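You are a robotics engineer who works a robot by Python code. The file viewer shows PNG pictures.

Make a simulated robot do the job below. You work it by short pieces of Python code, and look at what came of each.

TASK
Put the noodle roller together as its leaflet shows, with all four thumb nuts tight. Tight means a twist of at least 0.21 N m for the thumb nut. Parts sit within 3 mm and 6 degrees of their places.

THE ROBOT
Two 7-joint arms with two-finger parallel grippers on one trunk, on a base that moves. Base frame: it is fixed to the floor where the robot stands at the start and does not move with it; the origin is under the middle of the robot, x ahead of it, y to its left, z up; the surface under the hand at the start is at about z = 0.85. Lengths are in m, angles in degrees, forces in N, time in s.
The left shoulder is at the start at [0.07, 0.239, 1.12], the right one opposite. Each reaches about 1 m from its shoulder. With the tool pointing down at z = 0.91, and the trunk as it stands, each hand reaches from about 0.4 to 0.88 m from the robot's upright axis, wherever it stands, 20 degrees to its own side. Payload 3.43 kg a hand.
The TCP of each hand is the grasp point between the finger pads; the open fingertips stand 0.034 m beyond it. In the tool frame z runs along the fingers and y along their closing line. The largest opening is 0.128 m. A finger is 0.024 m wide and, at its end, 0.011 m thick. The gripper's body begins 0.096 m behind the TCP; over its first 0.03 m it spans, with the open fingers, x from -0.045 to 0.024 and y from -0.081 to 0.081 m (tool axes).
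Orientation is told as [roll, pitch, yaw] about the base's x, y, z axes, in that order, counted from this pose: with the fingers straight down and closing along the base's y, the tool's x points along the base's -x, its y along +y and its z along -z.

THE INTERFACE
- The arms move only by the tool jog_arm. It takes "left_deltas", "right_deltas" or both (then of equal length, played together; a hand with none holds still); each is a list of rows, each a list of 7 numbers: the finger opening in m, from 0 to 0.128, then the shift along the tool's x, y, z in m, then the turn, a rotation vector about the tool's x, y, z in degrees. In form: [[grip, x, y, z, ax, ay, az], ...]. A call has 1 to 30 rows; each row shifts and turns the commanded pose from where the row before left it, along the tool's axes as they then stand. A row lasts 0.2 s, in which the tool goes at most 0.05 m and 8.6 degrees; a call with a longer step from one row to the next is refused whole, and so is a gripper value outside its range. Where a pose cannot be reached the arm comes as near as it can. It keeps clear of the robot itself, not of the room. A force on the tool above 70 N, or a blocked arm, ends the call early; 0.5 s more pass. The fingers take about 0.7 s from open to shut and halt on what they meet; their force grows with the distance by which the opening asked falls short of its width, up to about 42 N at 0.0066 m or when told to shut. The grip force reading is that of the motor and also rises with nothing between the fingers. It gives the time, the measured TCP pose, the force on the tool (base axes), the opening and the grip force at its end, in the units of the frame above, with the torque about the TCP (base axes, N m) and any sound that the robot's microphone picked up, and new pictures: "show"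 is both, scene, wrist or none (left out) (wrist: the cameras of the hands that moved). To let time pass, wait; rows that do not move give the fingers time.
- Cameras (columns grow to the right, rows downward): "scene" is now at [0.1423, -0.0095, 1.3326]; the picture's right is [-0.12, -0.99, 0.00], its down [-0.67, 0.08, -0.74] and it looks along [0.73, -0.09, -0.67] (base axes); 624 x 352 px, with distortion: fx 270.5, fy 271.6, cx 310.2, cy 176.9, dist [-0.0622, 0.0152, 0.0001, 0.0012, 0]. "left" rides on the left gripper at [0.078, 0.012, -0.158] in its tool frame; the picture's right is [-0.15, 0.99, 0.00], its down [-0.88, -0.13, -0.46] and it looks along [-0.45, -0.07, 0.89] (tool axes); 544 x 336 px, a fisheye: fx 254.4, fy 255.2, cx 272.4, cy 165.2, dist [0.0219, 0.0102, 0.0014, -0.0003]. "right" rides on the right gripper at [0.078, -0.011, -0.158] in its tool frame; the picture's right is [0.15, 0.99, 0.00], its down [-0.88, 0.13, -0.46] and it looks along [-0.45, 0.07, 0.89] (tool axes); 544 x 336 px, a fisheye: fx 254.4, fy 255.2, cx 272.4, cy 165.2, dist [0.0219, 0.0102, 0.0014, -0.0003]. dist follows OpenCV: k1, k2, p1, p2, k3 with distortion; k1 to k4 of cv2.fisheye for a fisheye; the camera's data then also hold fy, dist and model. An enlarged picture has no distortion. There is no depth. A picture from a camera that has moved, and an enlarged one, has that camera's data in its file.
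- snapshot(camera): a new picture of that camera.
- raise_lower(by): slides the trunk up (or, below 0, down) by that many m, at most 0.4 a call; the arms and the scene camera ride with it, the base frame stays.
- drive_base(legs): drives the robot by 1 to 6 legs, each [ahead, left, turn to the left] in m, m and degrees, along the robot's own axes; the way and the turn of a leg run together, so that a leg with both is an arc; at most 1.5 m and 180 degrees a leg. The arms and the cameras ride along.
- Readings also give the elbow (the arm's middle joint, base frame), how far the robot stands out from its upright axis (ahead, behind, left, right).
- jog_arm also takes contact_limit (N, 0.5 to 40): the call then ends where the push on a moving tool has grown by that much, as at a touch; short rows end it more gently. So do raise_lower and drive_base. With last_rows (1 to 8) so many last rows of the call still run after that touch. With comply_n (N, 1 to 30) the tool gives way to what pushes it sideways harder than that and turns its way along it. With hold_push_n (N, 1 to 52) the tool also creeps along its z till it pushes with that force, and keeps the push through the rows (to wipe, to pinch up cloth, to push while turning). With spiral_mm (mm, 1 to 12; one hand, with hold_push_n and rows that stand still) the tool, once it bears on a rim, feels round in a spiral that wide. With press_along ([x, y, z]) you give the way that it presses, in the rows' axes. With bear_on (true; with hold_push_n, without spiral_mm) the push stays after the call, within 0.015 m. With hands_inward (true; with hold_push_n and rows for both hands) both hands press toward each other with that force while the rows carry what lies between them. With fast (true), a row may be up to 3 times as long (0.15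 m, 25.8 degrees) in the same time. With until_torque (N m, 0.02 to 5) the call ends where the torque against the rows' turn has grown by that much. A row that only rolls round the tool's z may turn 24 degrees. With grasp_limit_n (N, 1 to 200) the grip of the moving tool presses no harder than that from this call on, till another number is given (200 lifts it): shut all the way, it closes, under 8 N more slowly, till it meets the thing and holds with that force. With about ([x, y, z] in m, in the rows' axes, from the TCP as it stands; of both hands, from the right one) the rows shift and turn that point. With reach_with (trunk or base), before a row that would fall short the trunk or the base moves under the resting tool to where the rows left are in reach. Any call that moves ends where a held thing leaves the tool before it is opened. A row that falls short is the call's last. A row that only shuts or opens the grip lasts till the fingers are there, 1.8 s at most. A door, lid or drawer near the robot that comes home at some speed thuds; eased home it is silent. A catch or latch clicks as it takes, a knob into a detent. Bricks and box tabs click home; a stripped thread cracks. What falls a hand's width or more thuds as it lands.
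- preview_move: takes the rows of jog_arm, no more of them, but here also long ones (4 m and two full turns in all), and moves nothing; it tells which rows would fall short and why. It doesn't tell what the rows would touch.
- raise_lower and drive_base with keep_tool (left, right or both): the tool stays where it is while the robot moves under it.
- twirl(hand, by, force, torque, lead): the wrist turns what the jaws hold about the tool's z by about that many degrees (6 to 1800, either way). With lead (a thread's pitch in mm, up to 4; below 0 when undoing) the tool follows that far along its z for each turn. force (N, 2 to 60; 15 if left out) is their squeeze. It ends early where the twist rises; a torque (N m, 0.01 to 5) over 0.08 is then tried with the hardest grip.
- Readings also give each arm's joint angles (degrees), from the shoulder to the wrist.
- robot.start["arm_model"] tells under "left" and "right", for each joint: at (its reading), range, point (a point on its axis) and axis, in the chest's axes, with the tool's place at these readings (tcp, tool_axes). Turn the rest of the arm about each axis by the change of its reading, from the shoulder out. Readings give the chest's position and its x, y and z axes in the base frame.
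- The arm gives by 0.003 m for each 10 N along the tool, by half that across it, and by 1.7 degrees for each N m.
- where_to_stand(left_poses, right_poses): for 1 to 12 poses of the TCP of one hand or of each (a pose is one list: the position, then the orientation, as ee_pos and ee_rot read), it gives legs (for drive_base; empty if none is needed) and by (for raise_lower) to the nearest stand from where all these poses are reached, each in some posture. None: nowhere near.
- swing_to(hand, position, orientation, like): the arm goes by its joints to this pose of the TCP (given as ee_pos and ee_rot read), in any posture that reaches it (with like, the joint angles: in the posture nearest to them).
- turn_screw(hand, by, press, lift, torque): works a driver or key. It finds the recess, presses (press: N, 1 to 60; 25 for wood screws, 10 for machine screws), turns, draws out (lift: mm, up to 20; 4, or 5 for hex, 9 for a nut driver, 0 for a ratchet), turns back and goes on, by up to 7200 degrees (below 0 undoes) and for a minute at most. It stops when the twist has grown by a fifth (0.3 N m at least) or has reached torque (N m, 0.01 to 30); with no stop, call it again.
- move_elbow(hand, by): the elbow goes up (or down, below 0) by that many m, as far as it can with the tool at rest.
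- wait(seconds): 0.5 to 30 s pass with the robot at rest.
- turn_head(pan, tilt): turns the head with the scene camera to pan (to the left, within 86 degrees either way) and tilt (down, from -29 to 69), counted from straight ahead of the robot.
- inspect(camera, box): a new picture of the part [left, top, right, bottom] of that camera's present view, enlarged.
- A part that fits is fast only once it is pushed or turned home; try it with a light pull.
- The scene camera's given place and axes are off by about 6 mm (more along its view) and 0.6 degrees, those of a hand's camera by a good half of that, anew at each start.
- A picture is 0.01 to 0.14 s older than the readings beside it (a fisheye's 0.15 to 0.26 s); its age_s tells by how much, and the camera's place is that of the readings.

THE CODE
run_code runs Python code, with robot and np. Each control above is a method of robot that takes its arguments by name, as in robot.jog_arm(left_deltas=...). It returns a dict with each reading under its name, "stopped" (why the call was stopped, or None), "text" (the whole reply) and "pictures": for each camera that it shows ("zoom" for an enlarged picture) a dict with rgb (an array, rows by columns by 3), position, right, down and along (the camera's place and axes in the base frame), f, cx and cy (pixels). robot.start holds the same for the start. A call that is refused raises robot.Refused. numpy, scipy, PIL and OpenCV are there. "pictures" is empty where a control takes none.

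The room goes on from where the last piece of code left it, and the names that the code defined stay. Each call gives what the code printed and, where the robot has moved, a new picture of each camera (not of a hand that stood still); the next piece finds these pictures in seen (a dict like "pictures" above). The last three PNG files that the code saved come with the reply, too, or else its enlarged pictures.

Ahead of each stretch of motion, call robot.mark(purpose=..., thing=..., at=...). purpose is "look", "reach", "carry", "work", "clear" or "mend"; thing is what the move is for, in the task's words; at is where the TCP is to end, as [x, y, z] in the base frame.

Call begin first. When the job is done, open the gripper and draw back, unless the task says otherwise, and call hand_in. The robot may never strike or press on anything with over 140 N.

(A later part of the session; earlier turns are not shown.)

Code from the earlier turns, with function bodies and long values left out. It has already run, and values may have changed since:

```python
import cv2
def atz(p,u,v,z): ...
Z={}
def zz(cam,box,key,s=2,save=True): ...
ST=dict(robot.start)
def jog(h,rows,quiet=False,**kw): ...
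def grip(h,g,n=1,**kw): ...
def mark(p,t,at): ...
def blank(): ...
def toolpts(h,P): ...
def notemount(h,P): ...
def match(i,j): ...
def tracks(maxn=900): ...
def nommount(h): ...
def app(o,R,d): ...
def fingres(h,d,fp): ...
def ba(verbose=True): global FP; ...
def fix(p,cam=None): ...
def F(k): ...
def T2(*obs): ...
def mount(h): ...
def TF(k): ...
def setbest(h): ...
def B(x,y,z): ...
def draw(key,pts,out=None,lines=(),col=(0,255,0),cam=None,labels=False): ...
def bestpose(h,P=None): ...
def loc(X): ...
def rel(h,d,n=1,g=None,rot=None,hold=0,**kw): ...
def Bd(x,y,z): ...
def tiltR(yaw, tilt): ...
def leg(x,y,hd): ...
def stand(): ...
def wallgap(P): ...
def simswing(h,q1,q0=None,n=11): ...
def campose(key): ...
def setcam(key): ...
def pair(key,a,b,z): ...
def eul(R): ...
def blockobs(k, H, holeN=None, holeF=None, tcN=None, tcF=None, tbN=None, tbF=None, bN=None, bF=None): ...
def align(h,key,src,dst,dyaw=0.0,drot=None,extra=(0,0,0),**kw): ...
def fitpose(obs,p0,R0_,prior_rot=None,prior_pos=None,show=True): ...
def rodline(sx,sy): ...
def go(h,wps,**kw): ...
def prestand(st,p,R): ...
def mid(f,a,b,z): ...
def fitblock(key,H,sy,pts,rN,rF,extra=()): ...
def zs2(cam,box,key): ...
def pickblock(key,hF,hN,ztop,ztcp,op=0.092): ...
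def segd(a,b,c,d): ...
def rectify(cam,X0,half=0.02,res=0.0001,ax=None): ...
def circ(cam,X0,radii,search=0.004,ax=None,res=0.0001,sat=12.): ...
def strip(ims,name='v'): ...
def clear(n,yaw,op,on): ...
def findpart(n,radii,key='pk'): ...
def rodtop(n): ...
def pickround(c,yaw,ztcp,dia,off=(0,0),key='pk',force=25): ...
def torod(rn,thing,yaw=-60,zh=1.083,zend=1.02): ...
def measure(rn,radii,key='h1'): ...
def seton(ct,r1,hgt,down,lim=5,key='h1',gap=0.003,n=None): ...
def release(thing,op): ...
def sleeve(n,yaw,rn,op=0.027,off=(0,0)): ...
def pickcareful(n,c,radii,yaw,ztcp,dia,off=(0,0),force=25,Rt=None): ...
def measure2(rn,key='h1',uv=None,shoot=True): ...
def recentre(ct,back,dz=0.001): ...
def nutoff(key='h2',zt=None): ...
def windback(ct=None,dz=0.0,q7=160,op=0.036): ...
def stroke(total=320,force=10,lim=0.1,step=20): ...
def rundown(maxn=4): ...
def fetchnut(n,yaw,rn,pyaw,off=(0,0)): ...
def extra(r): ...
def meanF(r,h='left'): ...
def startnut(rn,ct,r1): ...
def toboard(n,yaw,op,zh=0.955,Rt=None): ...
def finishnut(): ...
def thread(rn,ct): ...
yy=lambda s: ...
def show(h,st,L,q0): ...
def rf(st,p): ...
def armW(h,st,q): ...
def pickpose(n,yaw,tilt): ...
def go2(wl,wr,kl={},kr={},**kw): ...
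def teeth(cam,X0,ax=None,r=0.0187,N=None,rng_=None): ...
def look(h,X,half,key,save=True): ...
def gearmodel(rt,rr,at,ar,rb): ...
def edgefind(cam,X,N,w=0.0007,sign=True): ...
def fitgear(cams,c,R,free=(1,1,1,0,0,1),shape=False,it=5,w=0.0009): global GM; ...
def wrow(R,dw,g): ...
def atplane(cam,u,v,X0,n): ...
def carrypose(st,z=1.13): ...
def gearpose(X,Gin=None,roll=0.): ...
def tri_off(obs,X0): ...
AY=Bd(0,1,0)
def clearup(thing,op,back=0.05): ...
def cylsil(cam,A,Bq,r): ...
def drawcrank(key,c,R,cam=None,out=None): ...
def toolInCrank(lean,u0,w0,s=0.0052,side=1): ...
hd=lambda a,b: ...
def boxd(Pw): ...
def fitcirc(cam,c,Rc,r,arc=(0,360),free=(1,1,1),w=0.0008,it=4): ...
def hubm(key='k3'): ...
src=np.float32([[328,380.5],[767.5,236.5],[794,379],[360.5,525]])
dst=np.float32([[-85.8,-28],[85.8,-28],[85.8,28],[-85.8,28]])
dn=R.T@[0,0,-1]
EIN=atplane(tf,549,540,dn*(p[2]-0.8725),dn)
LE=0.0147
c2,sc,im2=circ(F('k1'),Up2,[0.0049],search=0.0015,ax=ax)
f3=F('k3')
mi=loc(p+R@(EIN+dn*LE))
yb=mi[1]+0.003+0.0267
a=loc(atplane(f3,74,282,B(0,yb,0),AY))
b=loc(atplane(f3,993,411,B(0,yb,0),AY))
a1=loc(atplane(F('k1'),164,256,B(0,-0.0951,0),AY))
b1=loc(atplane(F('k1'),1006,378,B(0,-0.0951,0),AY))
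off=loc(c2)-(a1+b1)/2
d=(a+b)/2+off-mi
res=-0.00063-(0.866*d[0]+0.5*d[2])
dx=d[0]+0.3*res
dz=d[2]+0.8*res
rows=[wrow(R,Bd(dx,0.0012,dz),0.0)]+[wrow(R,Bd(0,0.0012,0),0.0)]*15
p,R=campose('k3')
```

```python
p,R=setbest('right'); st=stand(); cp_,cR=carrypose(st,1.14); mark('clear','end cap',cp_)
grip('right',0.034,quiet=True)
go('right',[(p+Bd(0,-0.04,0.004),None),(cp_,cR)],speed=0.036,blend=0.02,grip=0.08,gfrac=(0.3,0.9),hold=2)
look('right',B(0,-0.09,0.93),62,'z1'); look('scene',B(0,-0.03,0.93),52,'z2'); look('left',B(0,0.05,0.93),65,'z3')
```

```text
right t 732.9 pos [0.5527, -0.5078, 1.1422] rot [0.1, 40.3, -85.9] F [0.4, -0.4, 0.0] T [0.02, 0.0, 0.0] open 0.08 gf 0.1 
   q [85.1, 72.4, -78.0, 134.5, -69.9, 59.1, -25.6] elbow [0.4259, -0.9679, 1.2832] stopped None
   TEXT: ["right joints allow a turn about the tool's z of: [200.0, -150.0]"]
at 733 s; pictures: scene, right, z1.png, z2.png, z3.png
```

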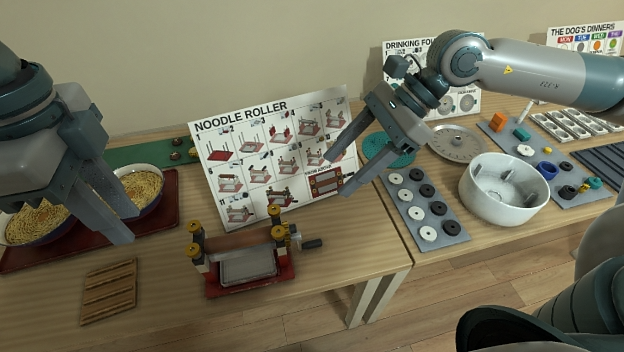

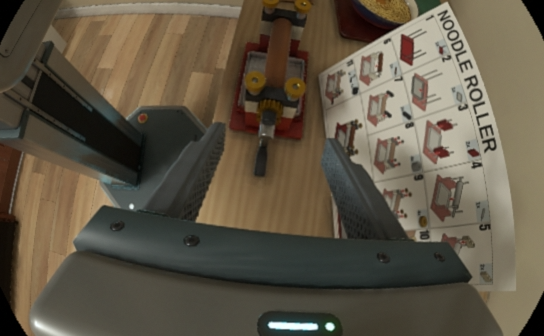

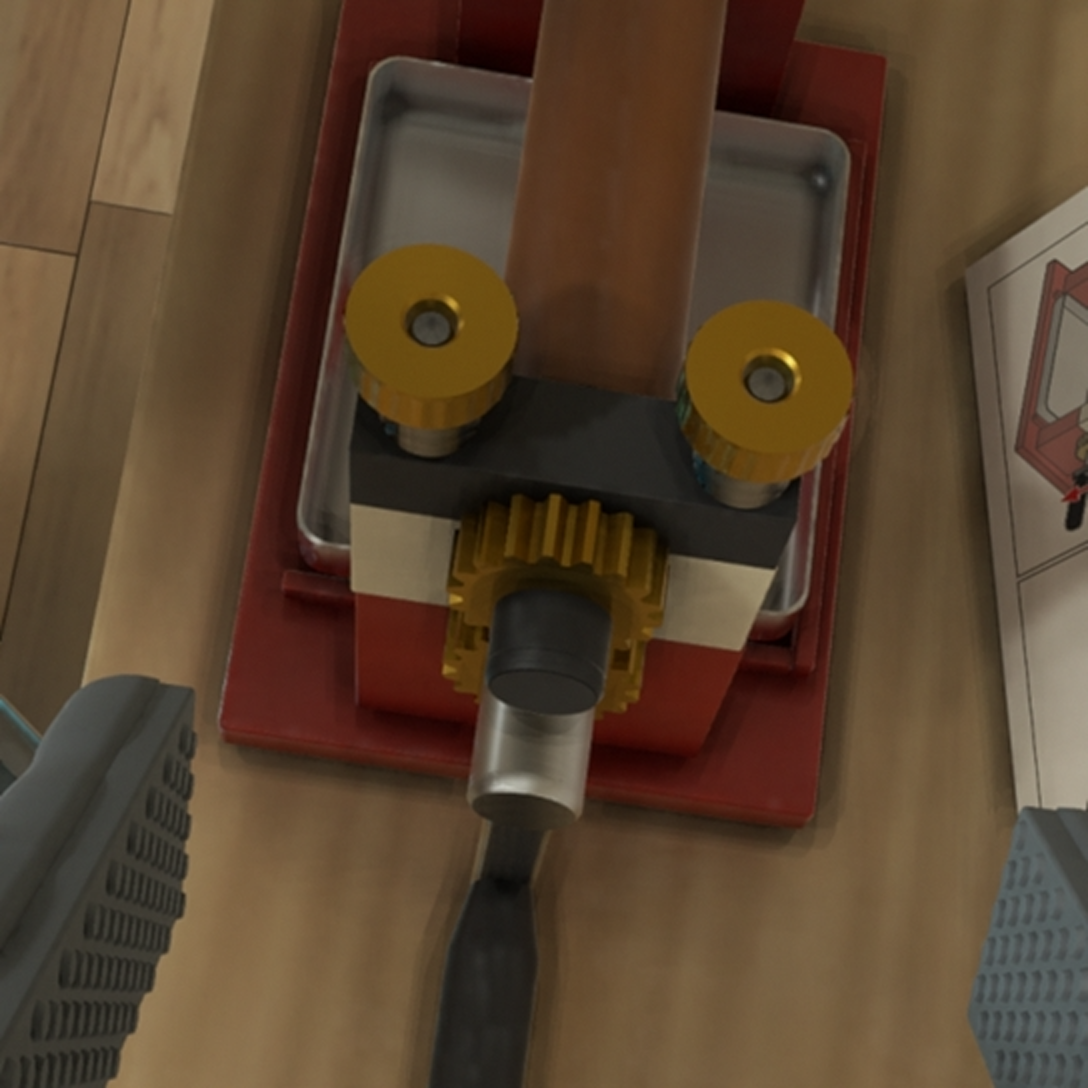

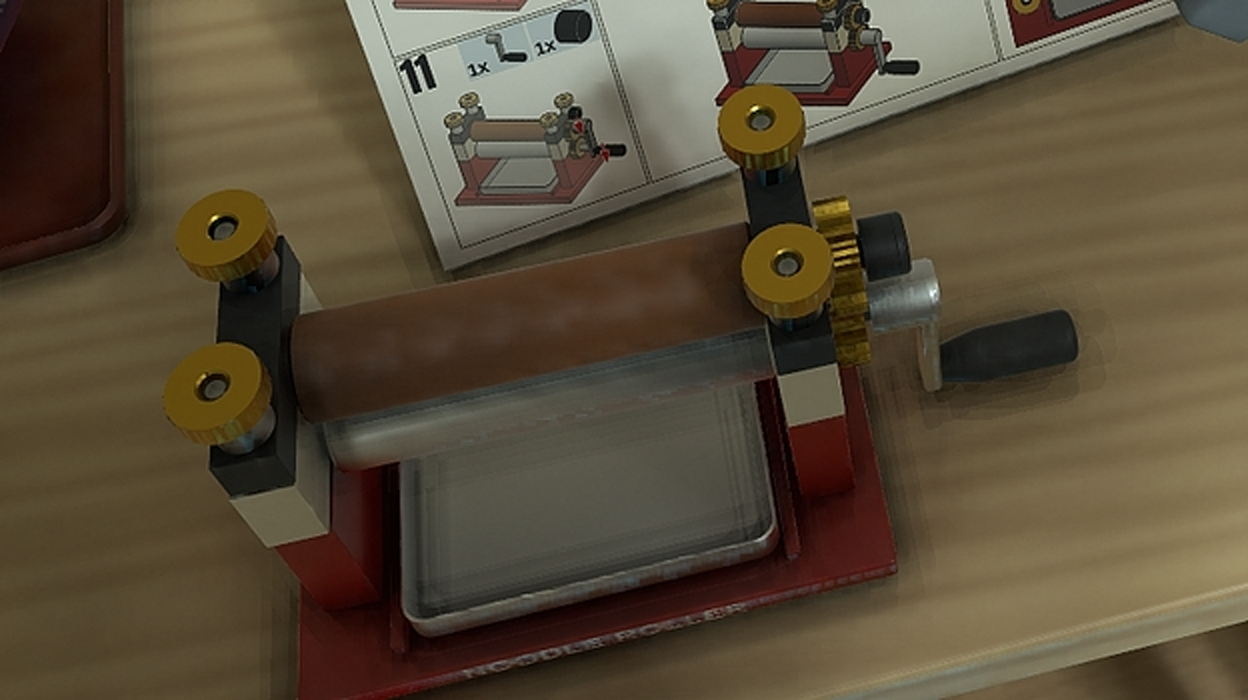

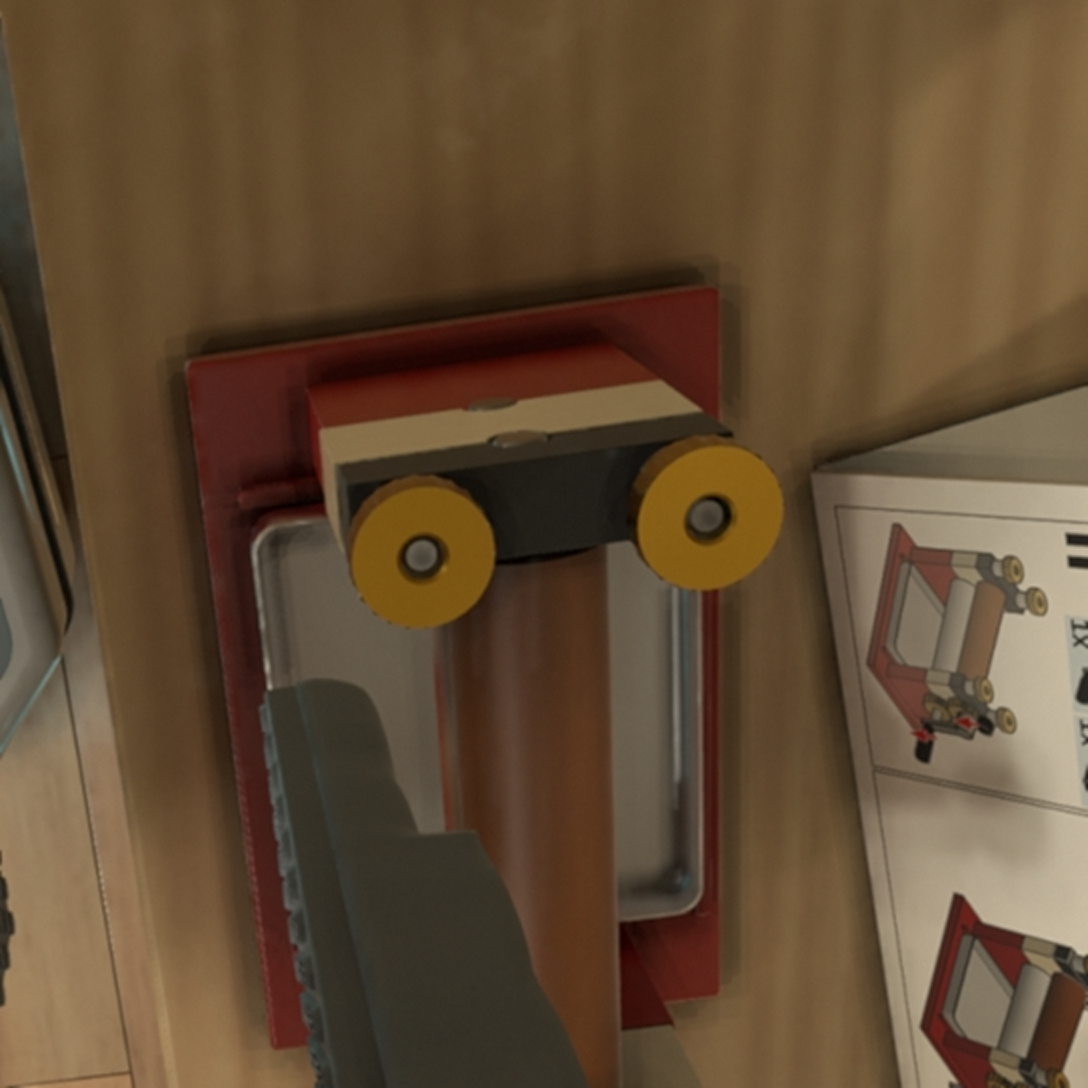

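```python
H2=cv2.getPerspectiveTransform(src,np.float32((dst+[120,90])*5))
a=cv2.warpPerspective(Z['tv']['rgb'],H2,(1200,900),flags=cv2.INTER_CUBIC)
t=lambda uv: cv2.perspectiveTransform(np.float32([[uv]]),H2)[0,0]/5-[120,90]
print('leaflet tray: left',t((378,330)),'right',t((713,240)),'back',t((540,222)),'front',t((590,530)),'plate',t((254,286)),t((858,467)))
print('rim corner tri',loc(T2(('z1',305,537),('z2',771,547))[0]))
for zr in (0.877,0.880):
    f=F('z1'); print(zr,'front',loc(atz(f,312,400,zr)),'back',loc(atz(f,843,240,zr)),'left',loc(atz(f,470,68,zr)),'right',loc(atz(f,335,547,zr)))
f=F('z1'); print('plate',loc(atz(f,220,727,0.863)),loc(atz(f,812,815,0.863)),loc(atz(f,886,57,0.863)))
for n,o in (('near right',(('z1',431,322),('z2',788,262))),('far right',(('z1',768,376),('z2',762,117))),('near left',(('z3',424,557),('z2',214,385))),('far left',(('z3',711,518),('z2',224,226)))): X,e=T2(*o); print(n,loc(X),e)
hb,e=T2(('z1',525,812),('z2',939,290)); print('hub end',loc(hb),e)
look('right',B(0,-0.165,0.89),45,'z4'); zz('scene',[170,70,380,240],'lw2')
print('leaflet corners',atz(F('lw'),251,213,1.118),atz(F('lw'),414,657,0.853))
```

```text
leaflet tray: left [-64.0491 -40.1746] right [ 65.0528 -33.2331] back [  2.5141 -59.9628] front [-2.3271 58.5898] plate [-104.2607  -69.8359] [104.2189  69.4673]
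rim corner tri [-0.0569 -0.0614  0.8734]
0.877 front [-0.0596 -0.0281  0.877 ] back [0.0605 0.037  0.877 ] left [-0.035   0.0669  0.877 ] right [-0.049  -0.0638  0.877 ]
0.88 front [-0.0593 -0.0298  0.88  ] back [0.06   0.0348 0.88  ] left [-0.0349  0.0645  0.88  ] right [-0.0488 -0.0652  0.88  ]
plate [-0.0696 -0.1057  0.863 ] [ 0.0689 -0.1058  0.863 ] [0.0693 0.1022 0.863 ]
near right [-0.0282 -0.0866  1.0112] [0.2, 0.2]
far right [ 0.0275 -0.087   1.012 ] [0.1, 0.1]
near left [-0.0268  0.0856  1.0101] [0.1, 0.1]
far left [0.0293 0.0853 1.0099] [0.0, 0.0]
hub end [-0.0001 -0.1374  0.9246] [0.4, 0.4]
leaflet corners [ 0.771 -0.19   1.118] [ 0.6312 -0.2209  0.853 ]
at 733 s; pictures: z4.png, lw2.png
```

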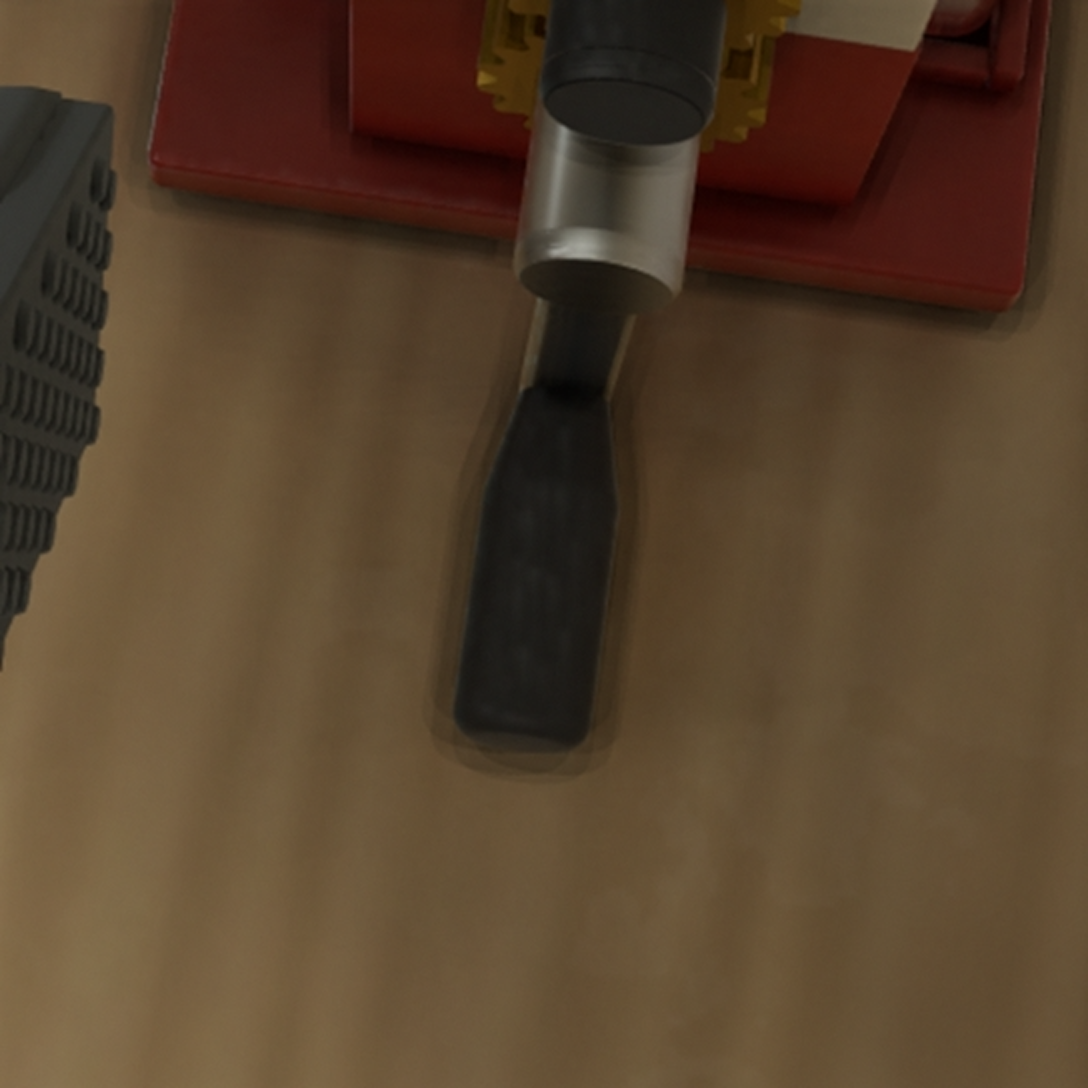

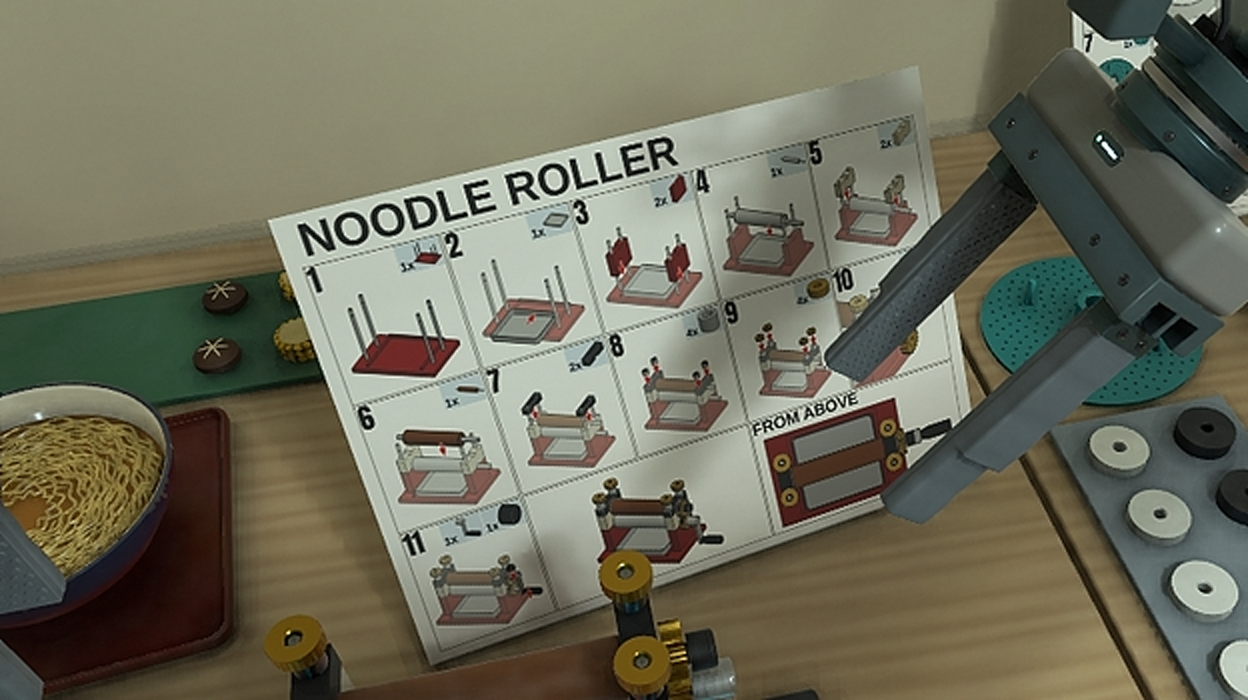

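```python
f=F('z4'); h_=loc(atz(f,598,287,0.9245)); k_=loc(atz(f,521,728,0.869)); k2_=loc(atz(f,550,500,0.869)); print(h_,k_,k2_,'crank angle',np.degrees((k2_[0]-h_[0])/0.0556))
print('leaflet corners now',atz(F('lw2'),269,219,1.118),atz(F('lw2'),430,665,0.853))
print(ST['left_opening'],ST['right_opening'],ST['left_ee_pos'],ST['right_ee_pos'])
```

```text
[ 0.0001 -0.1369  0.9245] [-0.0008 -0.1879  0.869 ] [-0.001  -0.1523  0.869 ] crank angle -1.170003487040664
leaflet corners now [ 0.7719 -0.19    1.118 ] [ 0.6312 -0.2207  0.853 ]
0.03 0.08 [0.4499, -0.1729, 1.2209] [0.5527, -0.5078, 1.1422]
at 733 s; pictures: none, as the robot has not moved
```

Request:
hand_in()

```text
Handed in.
```

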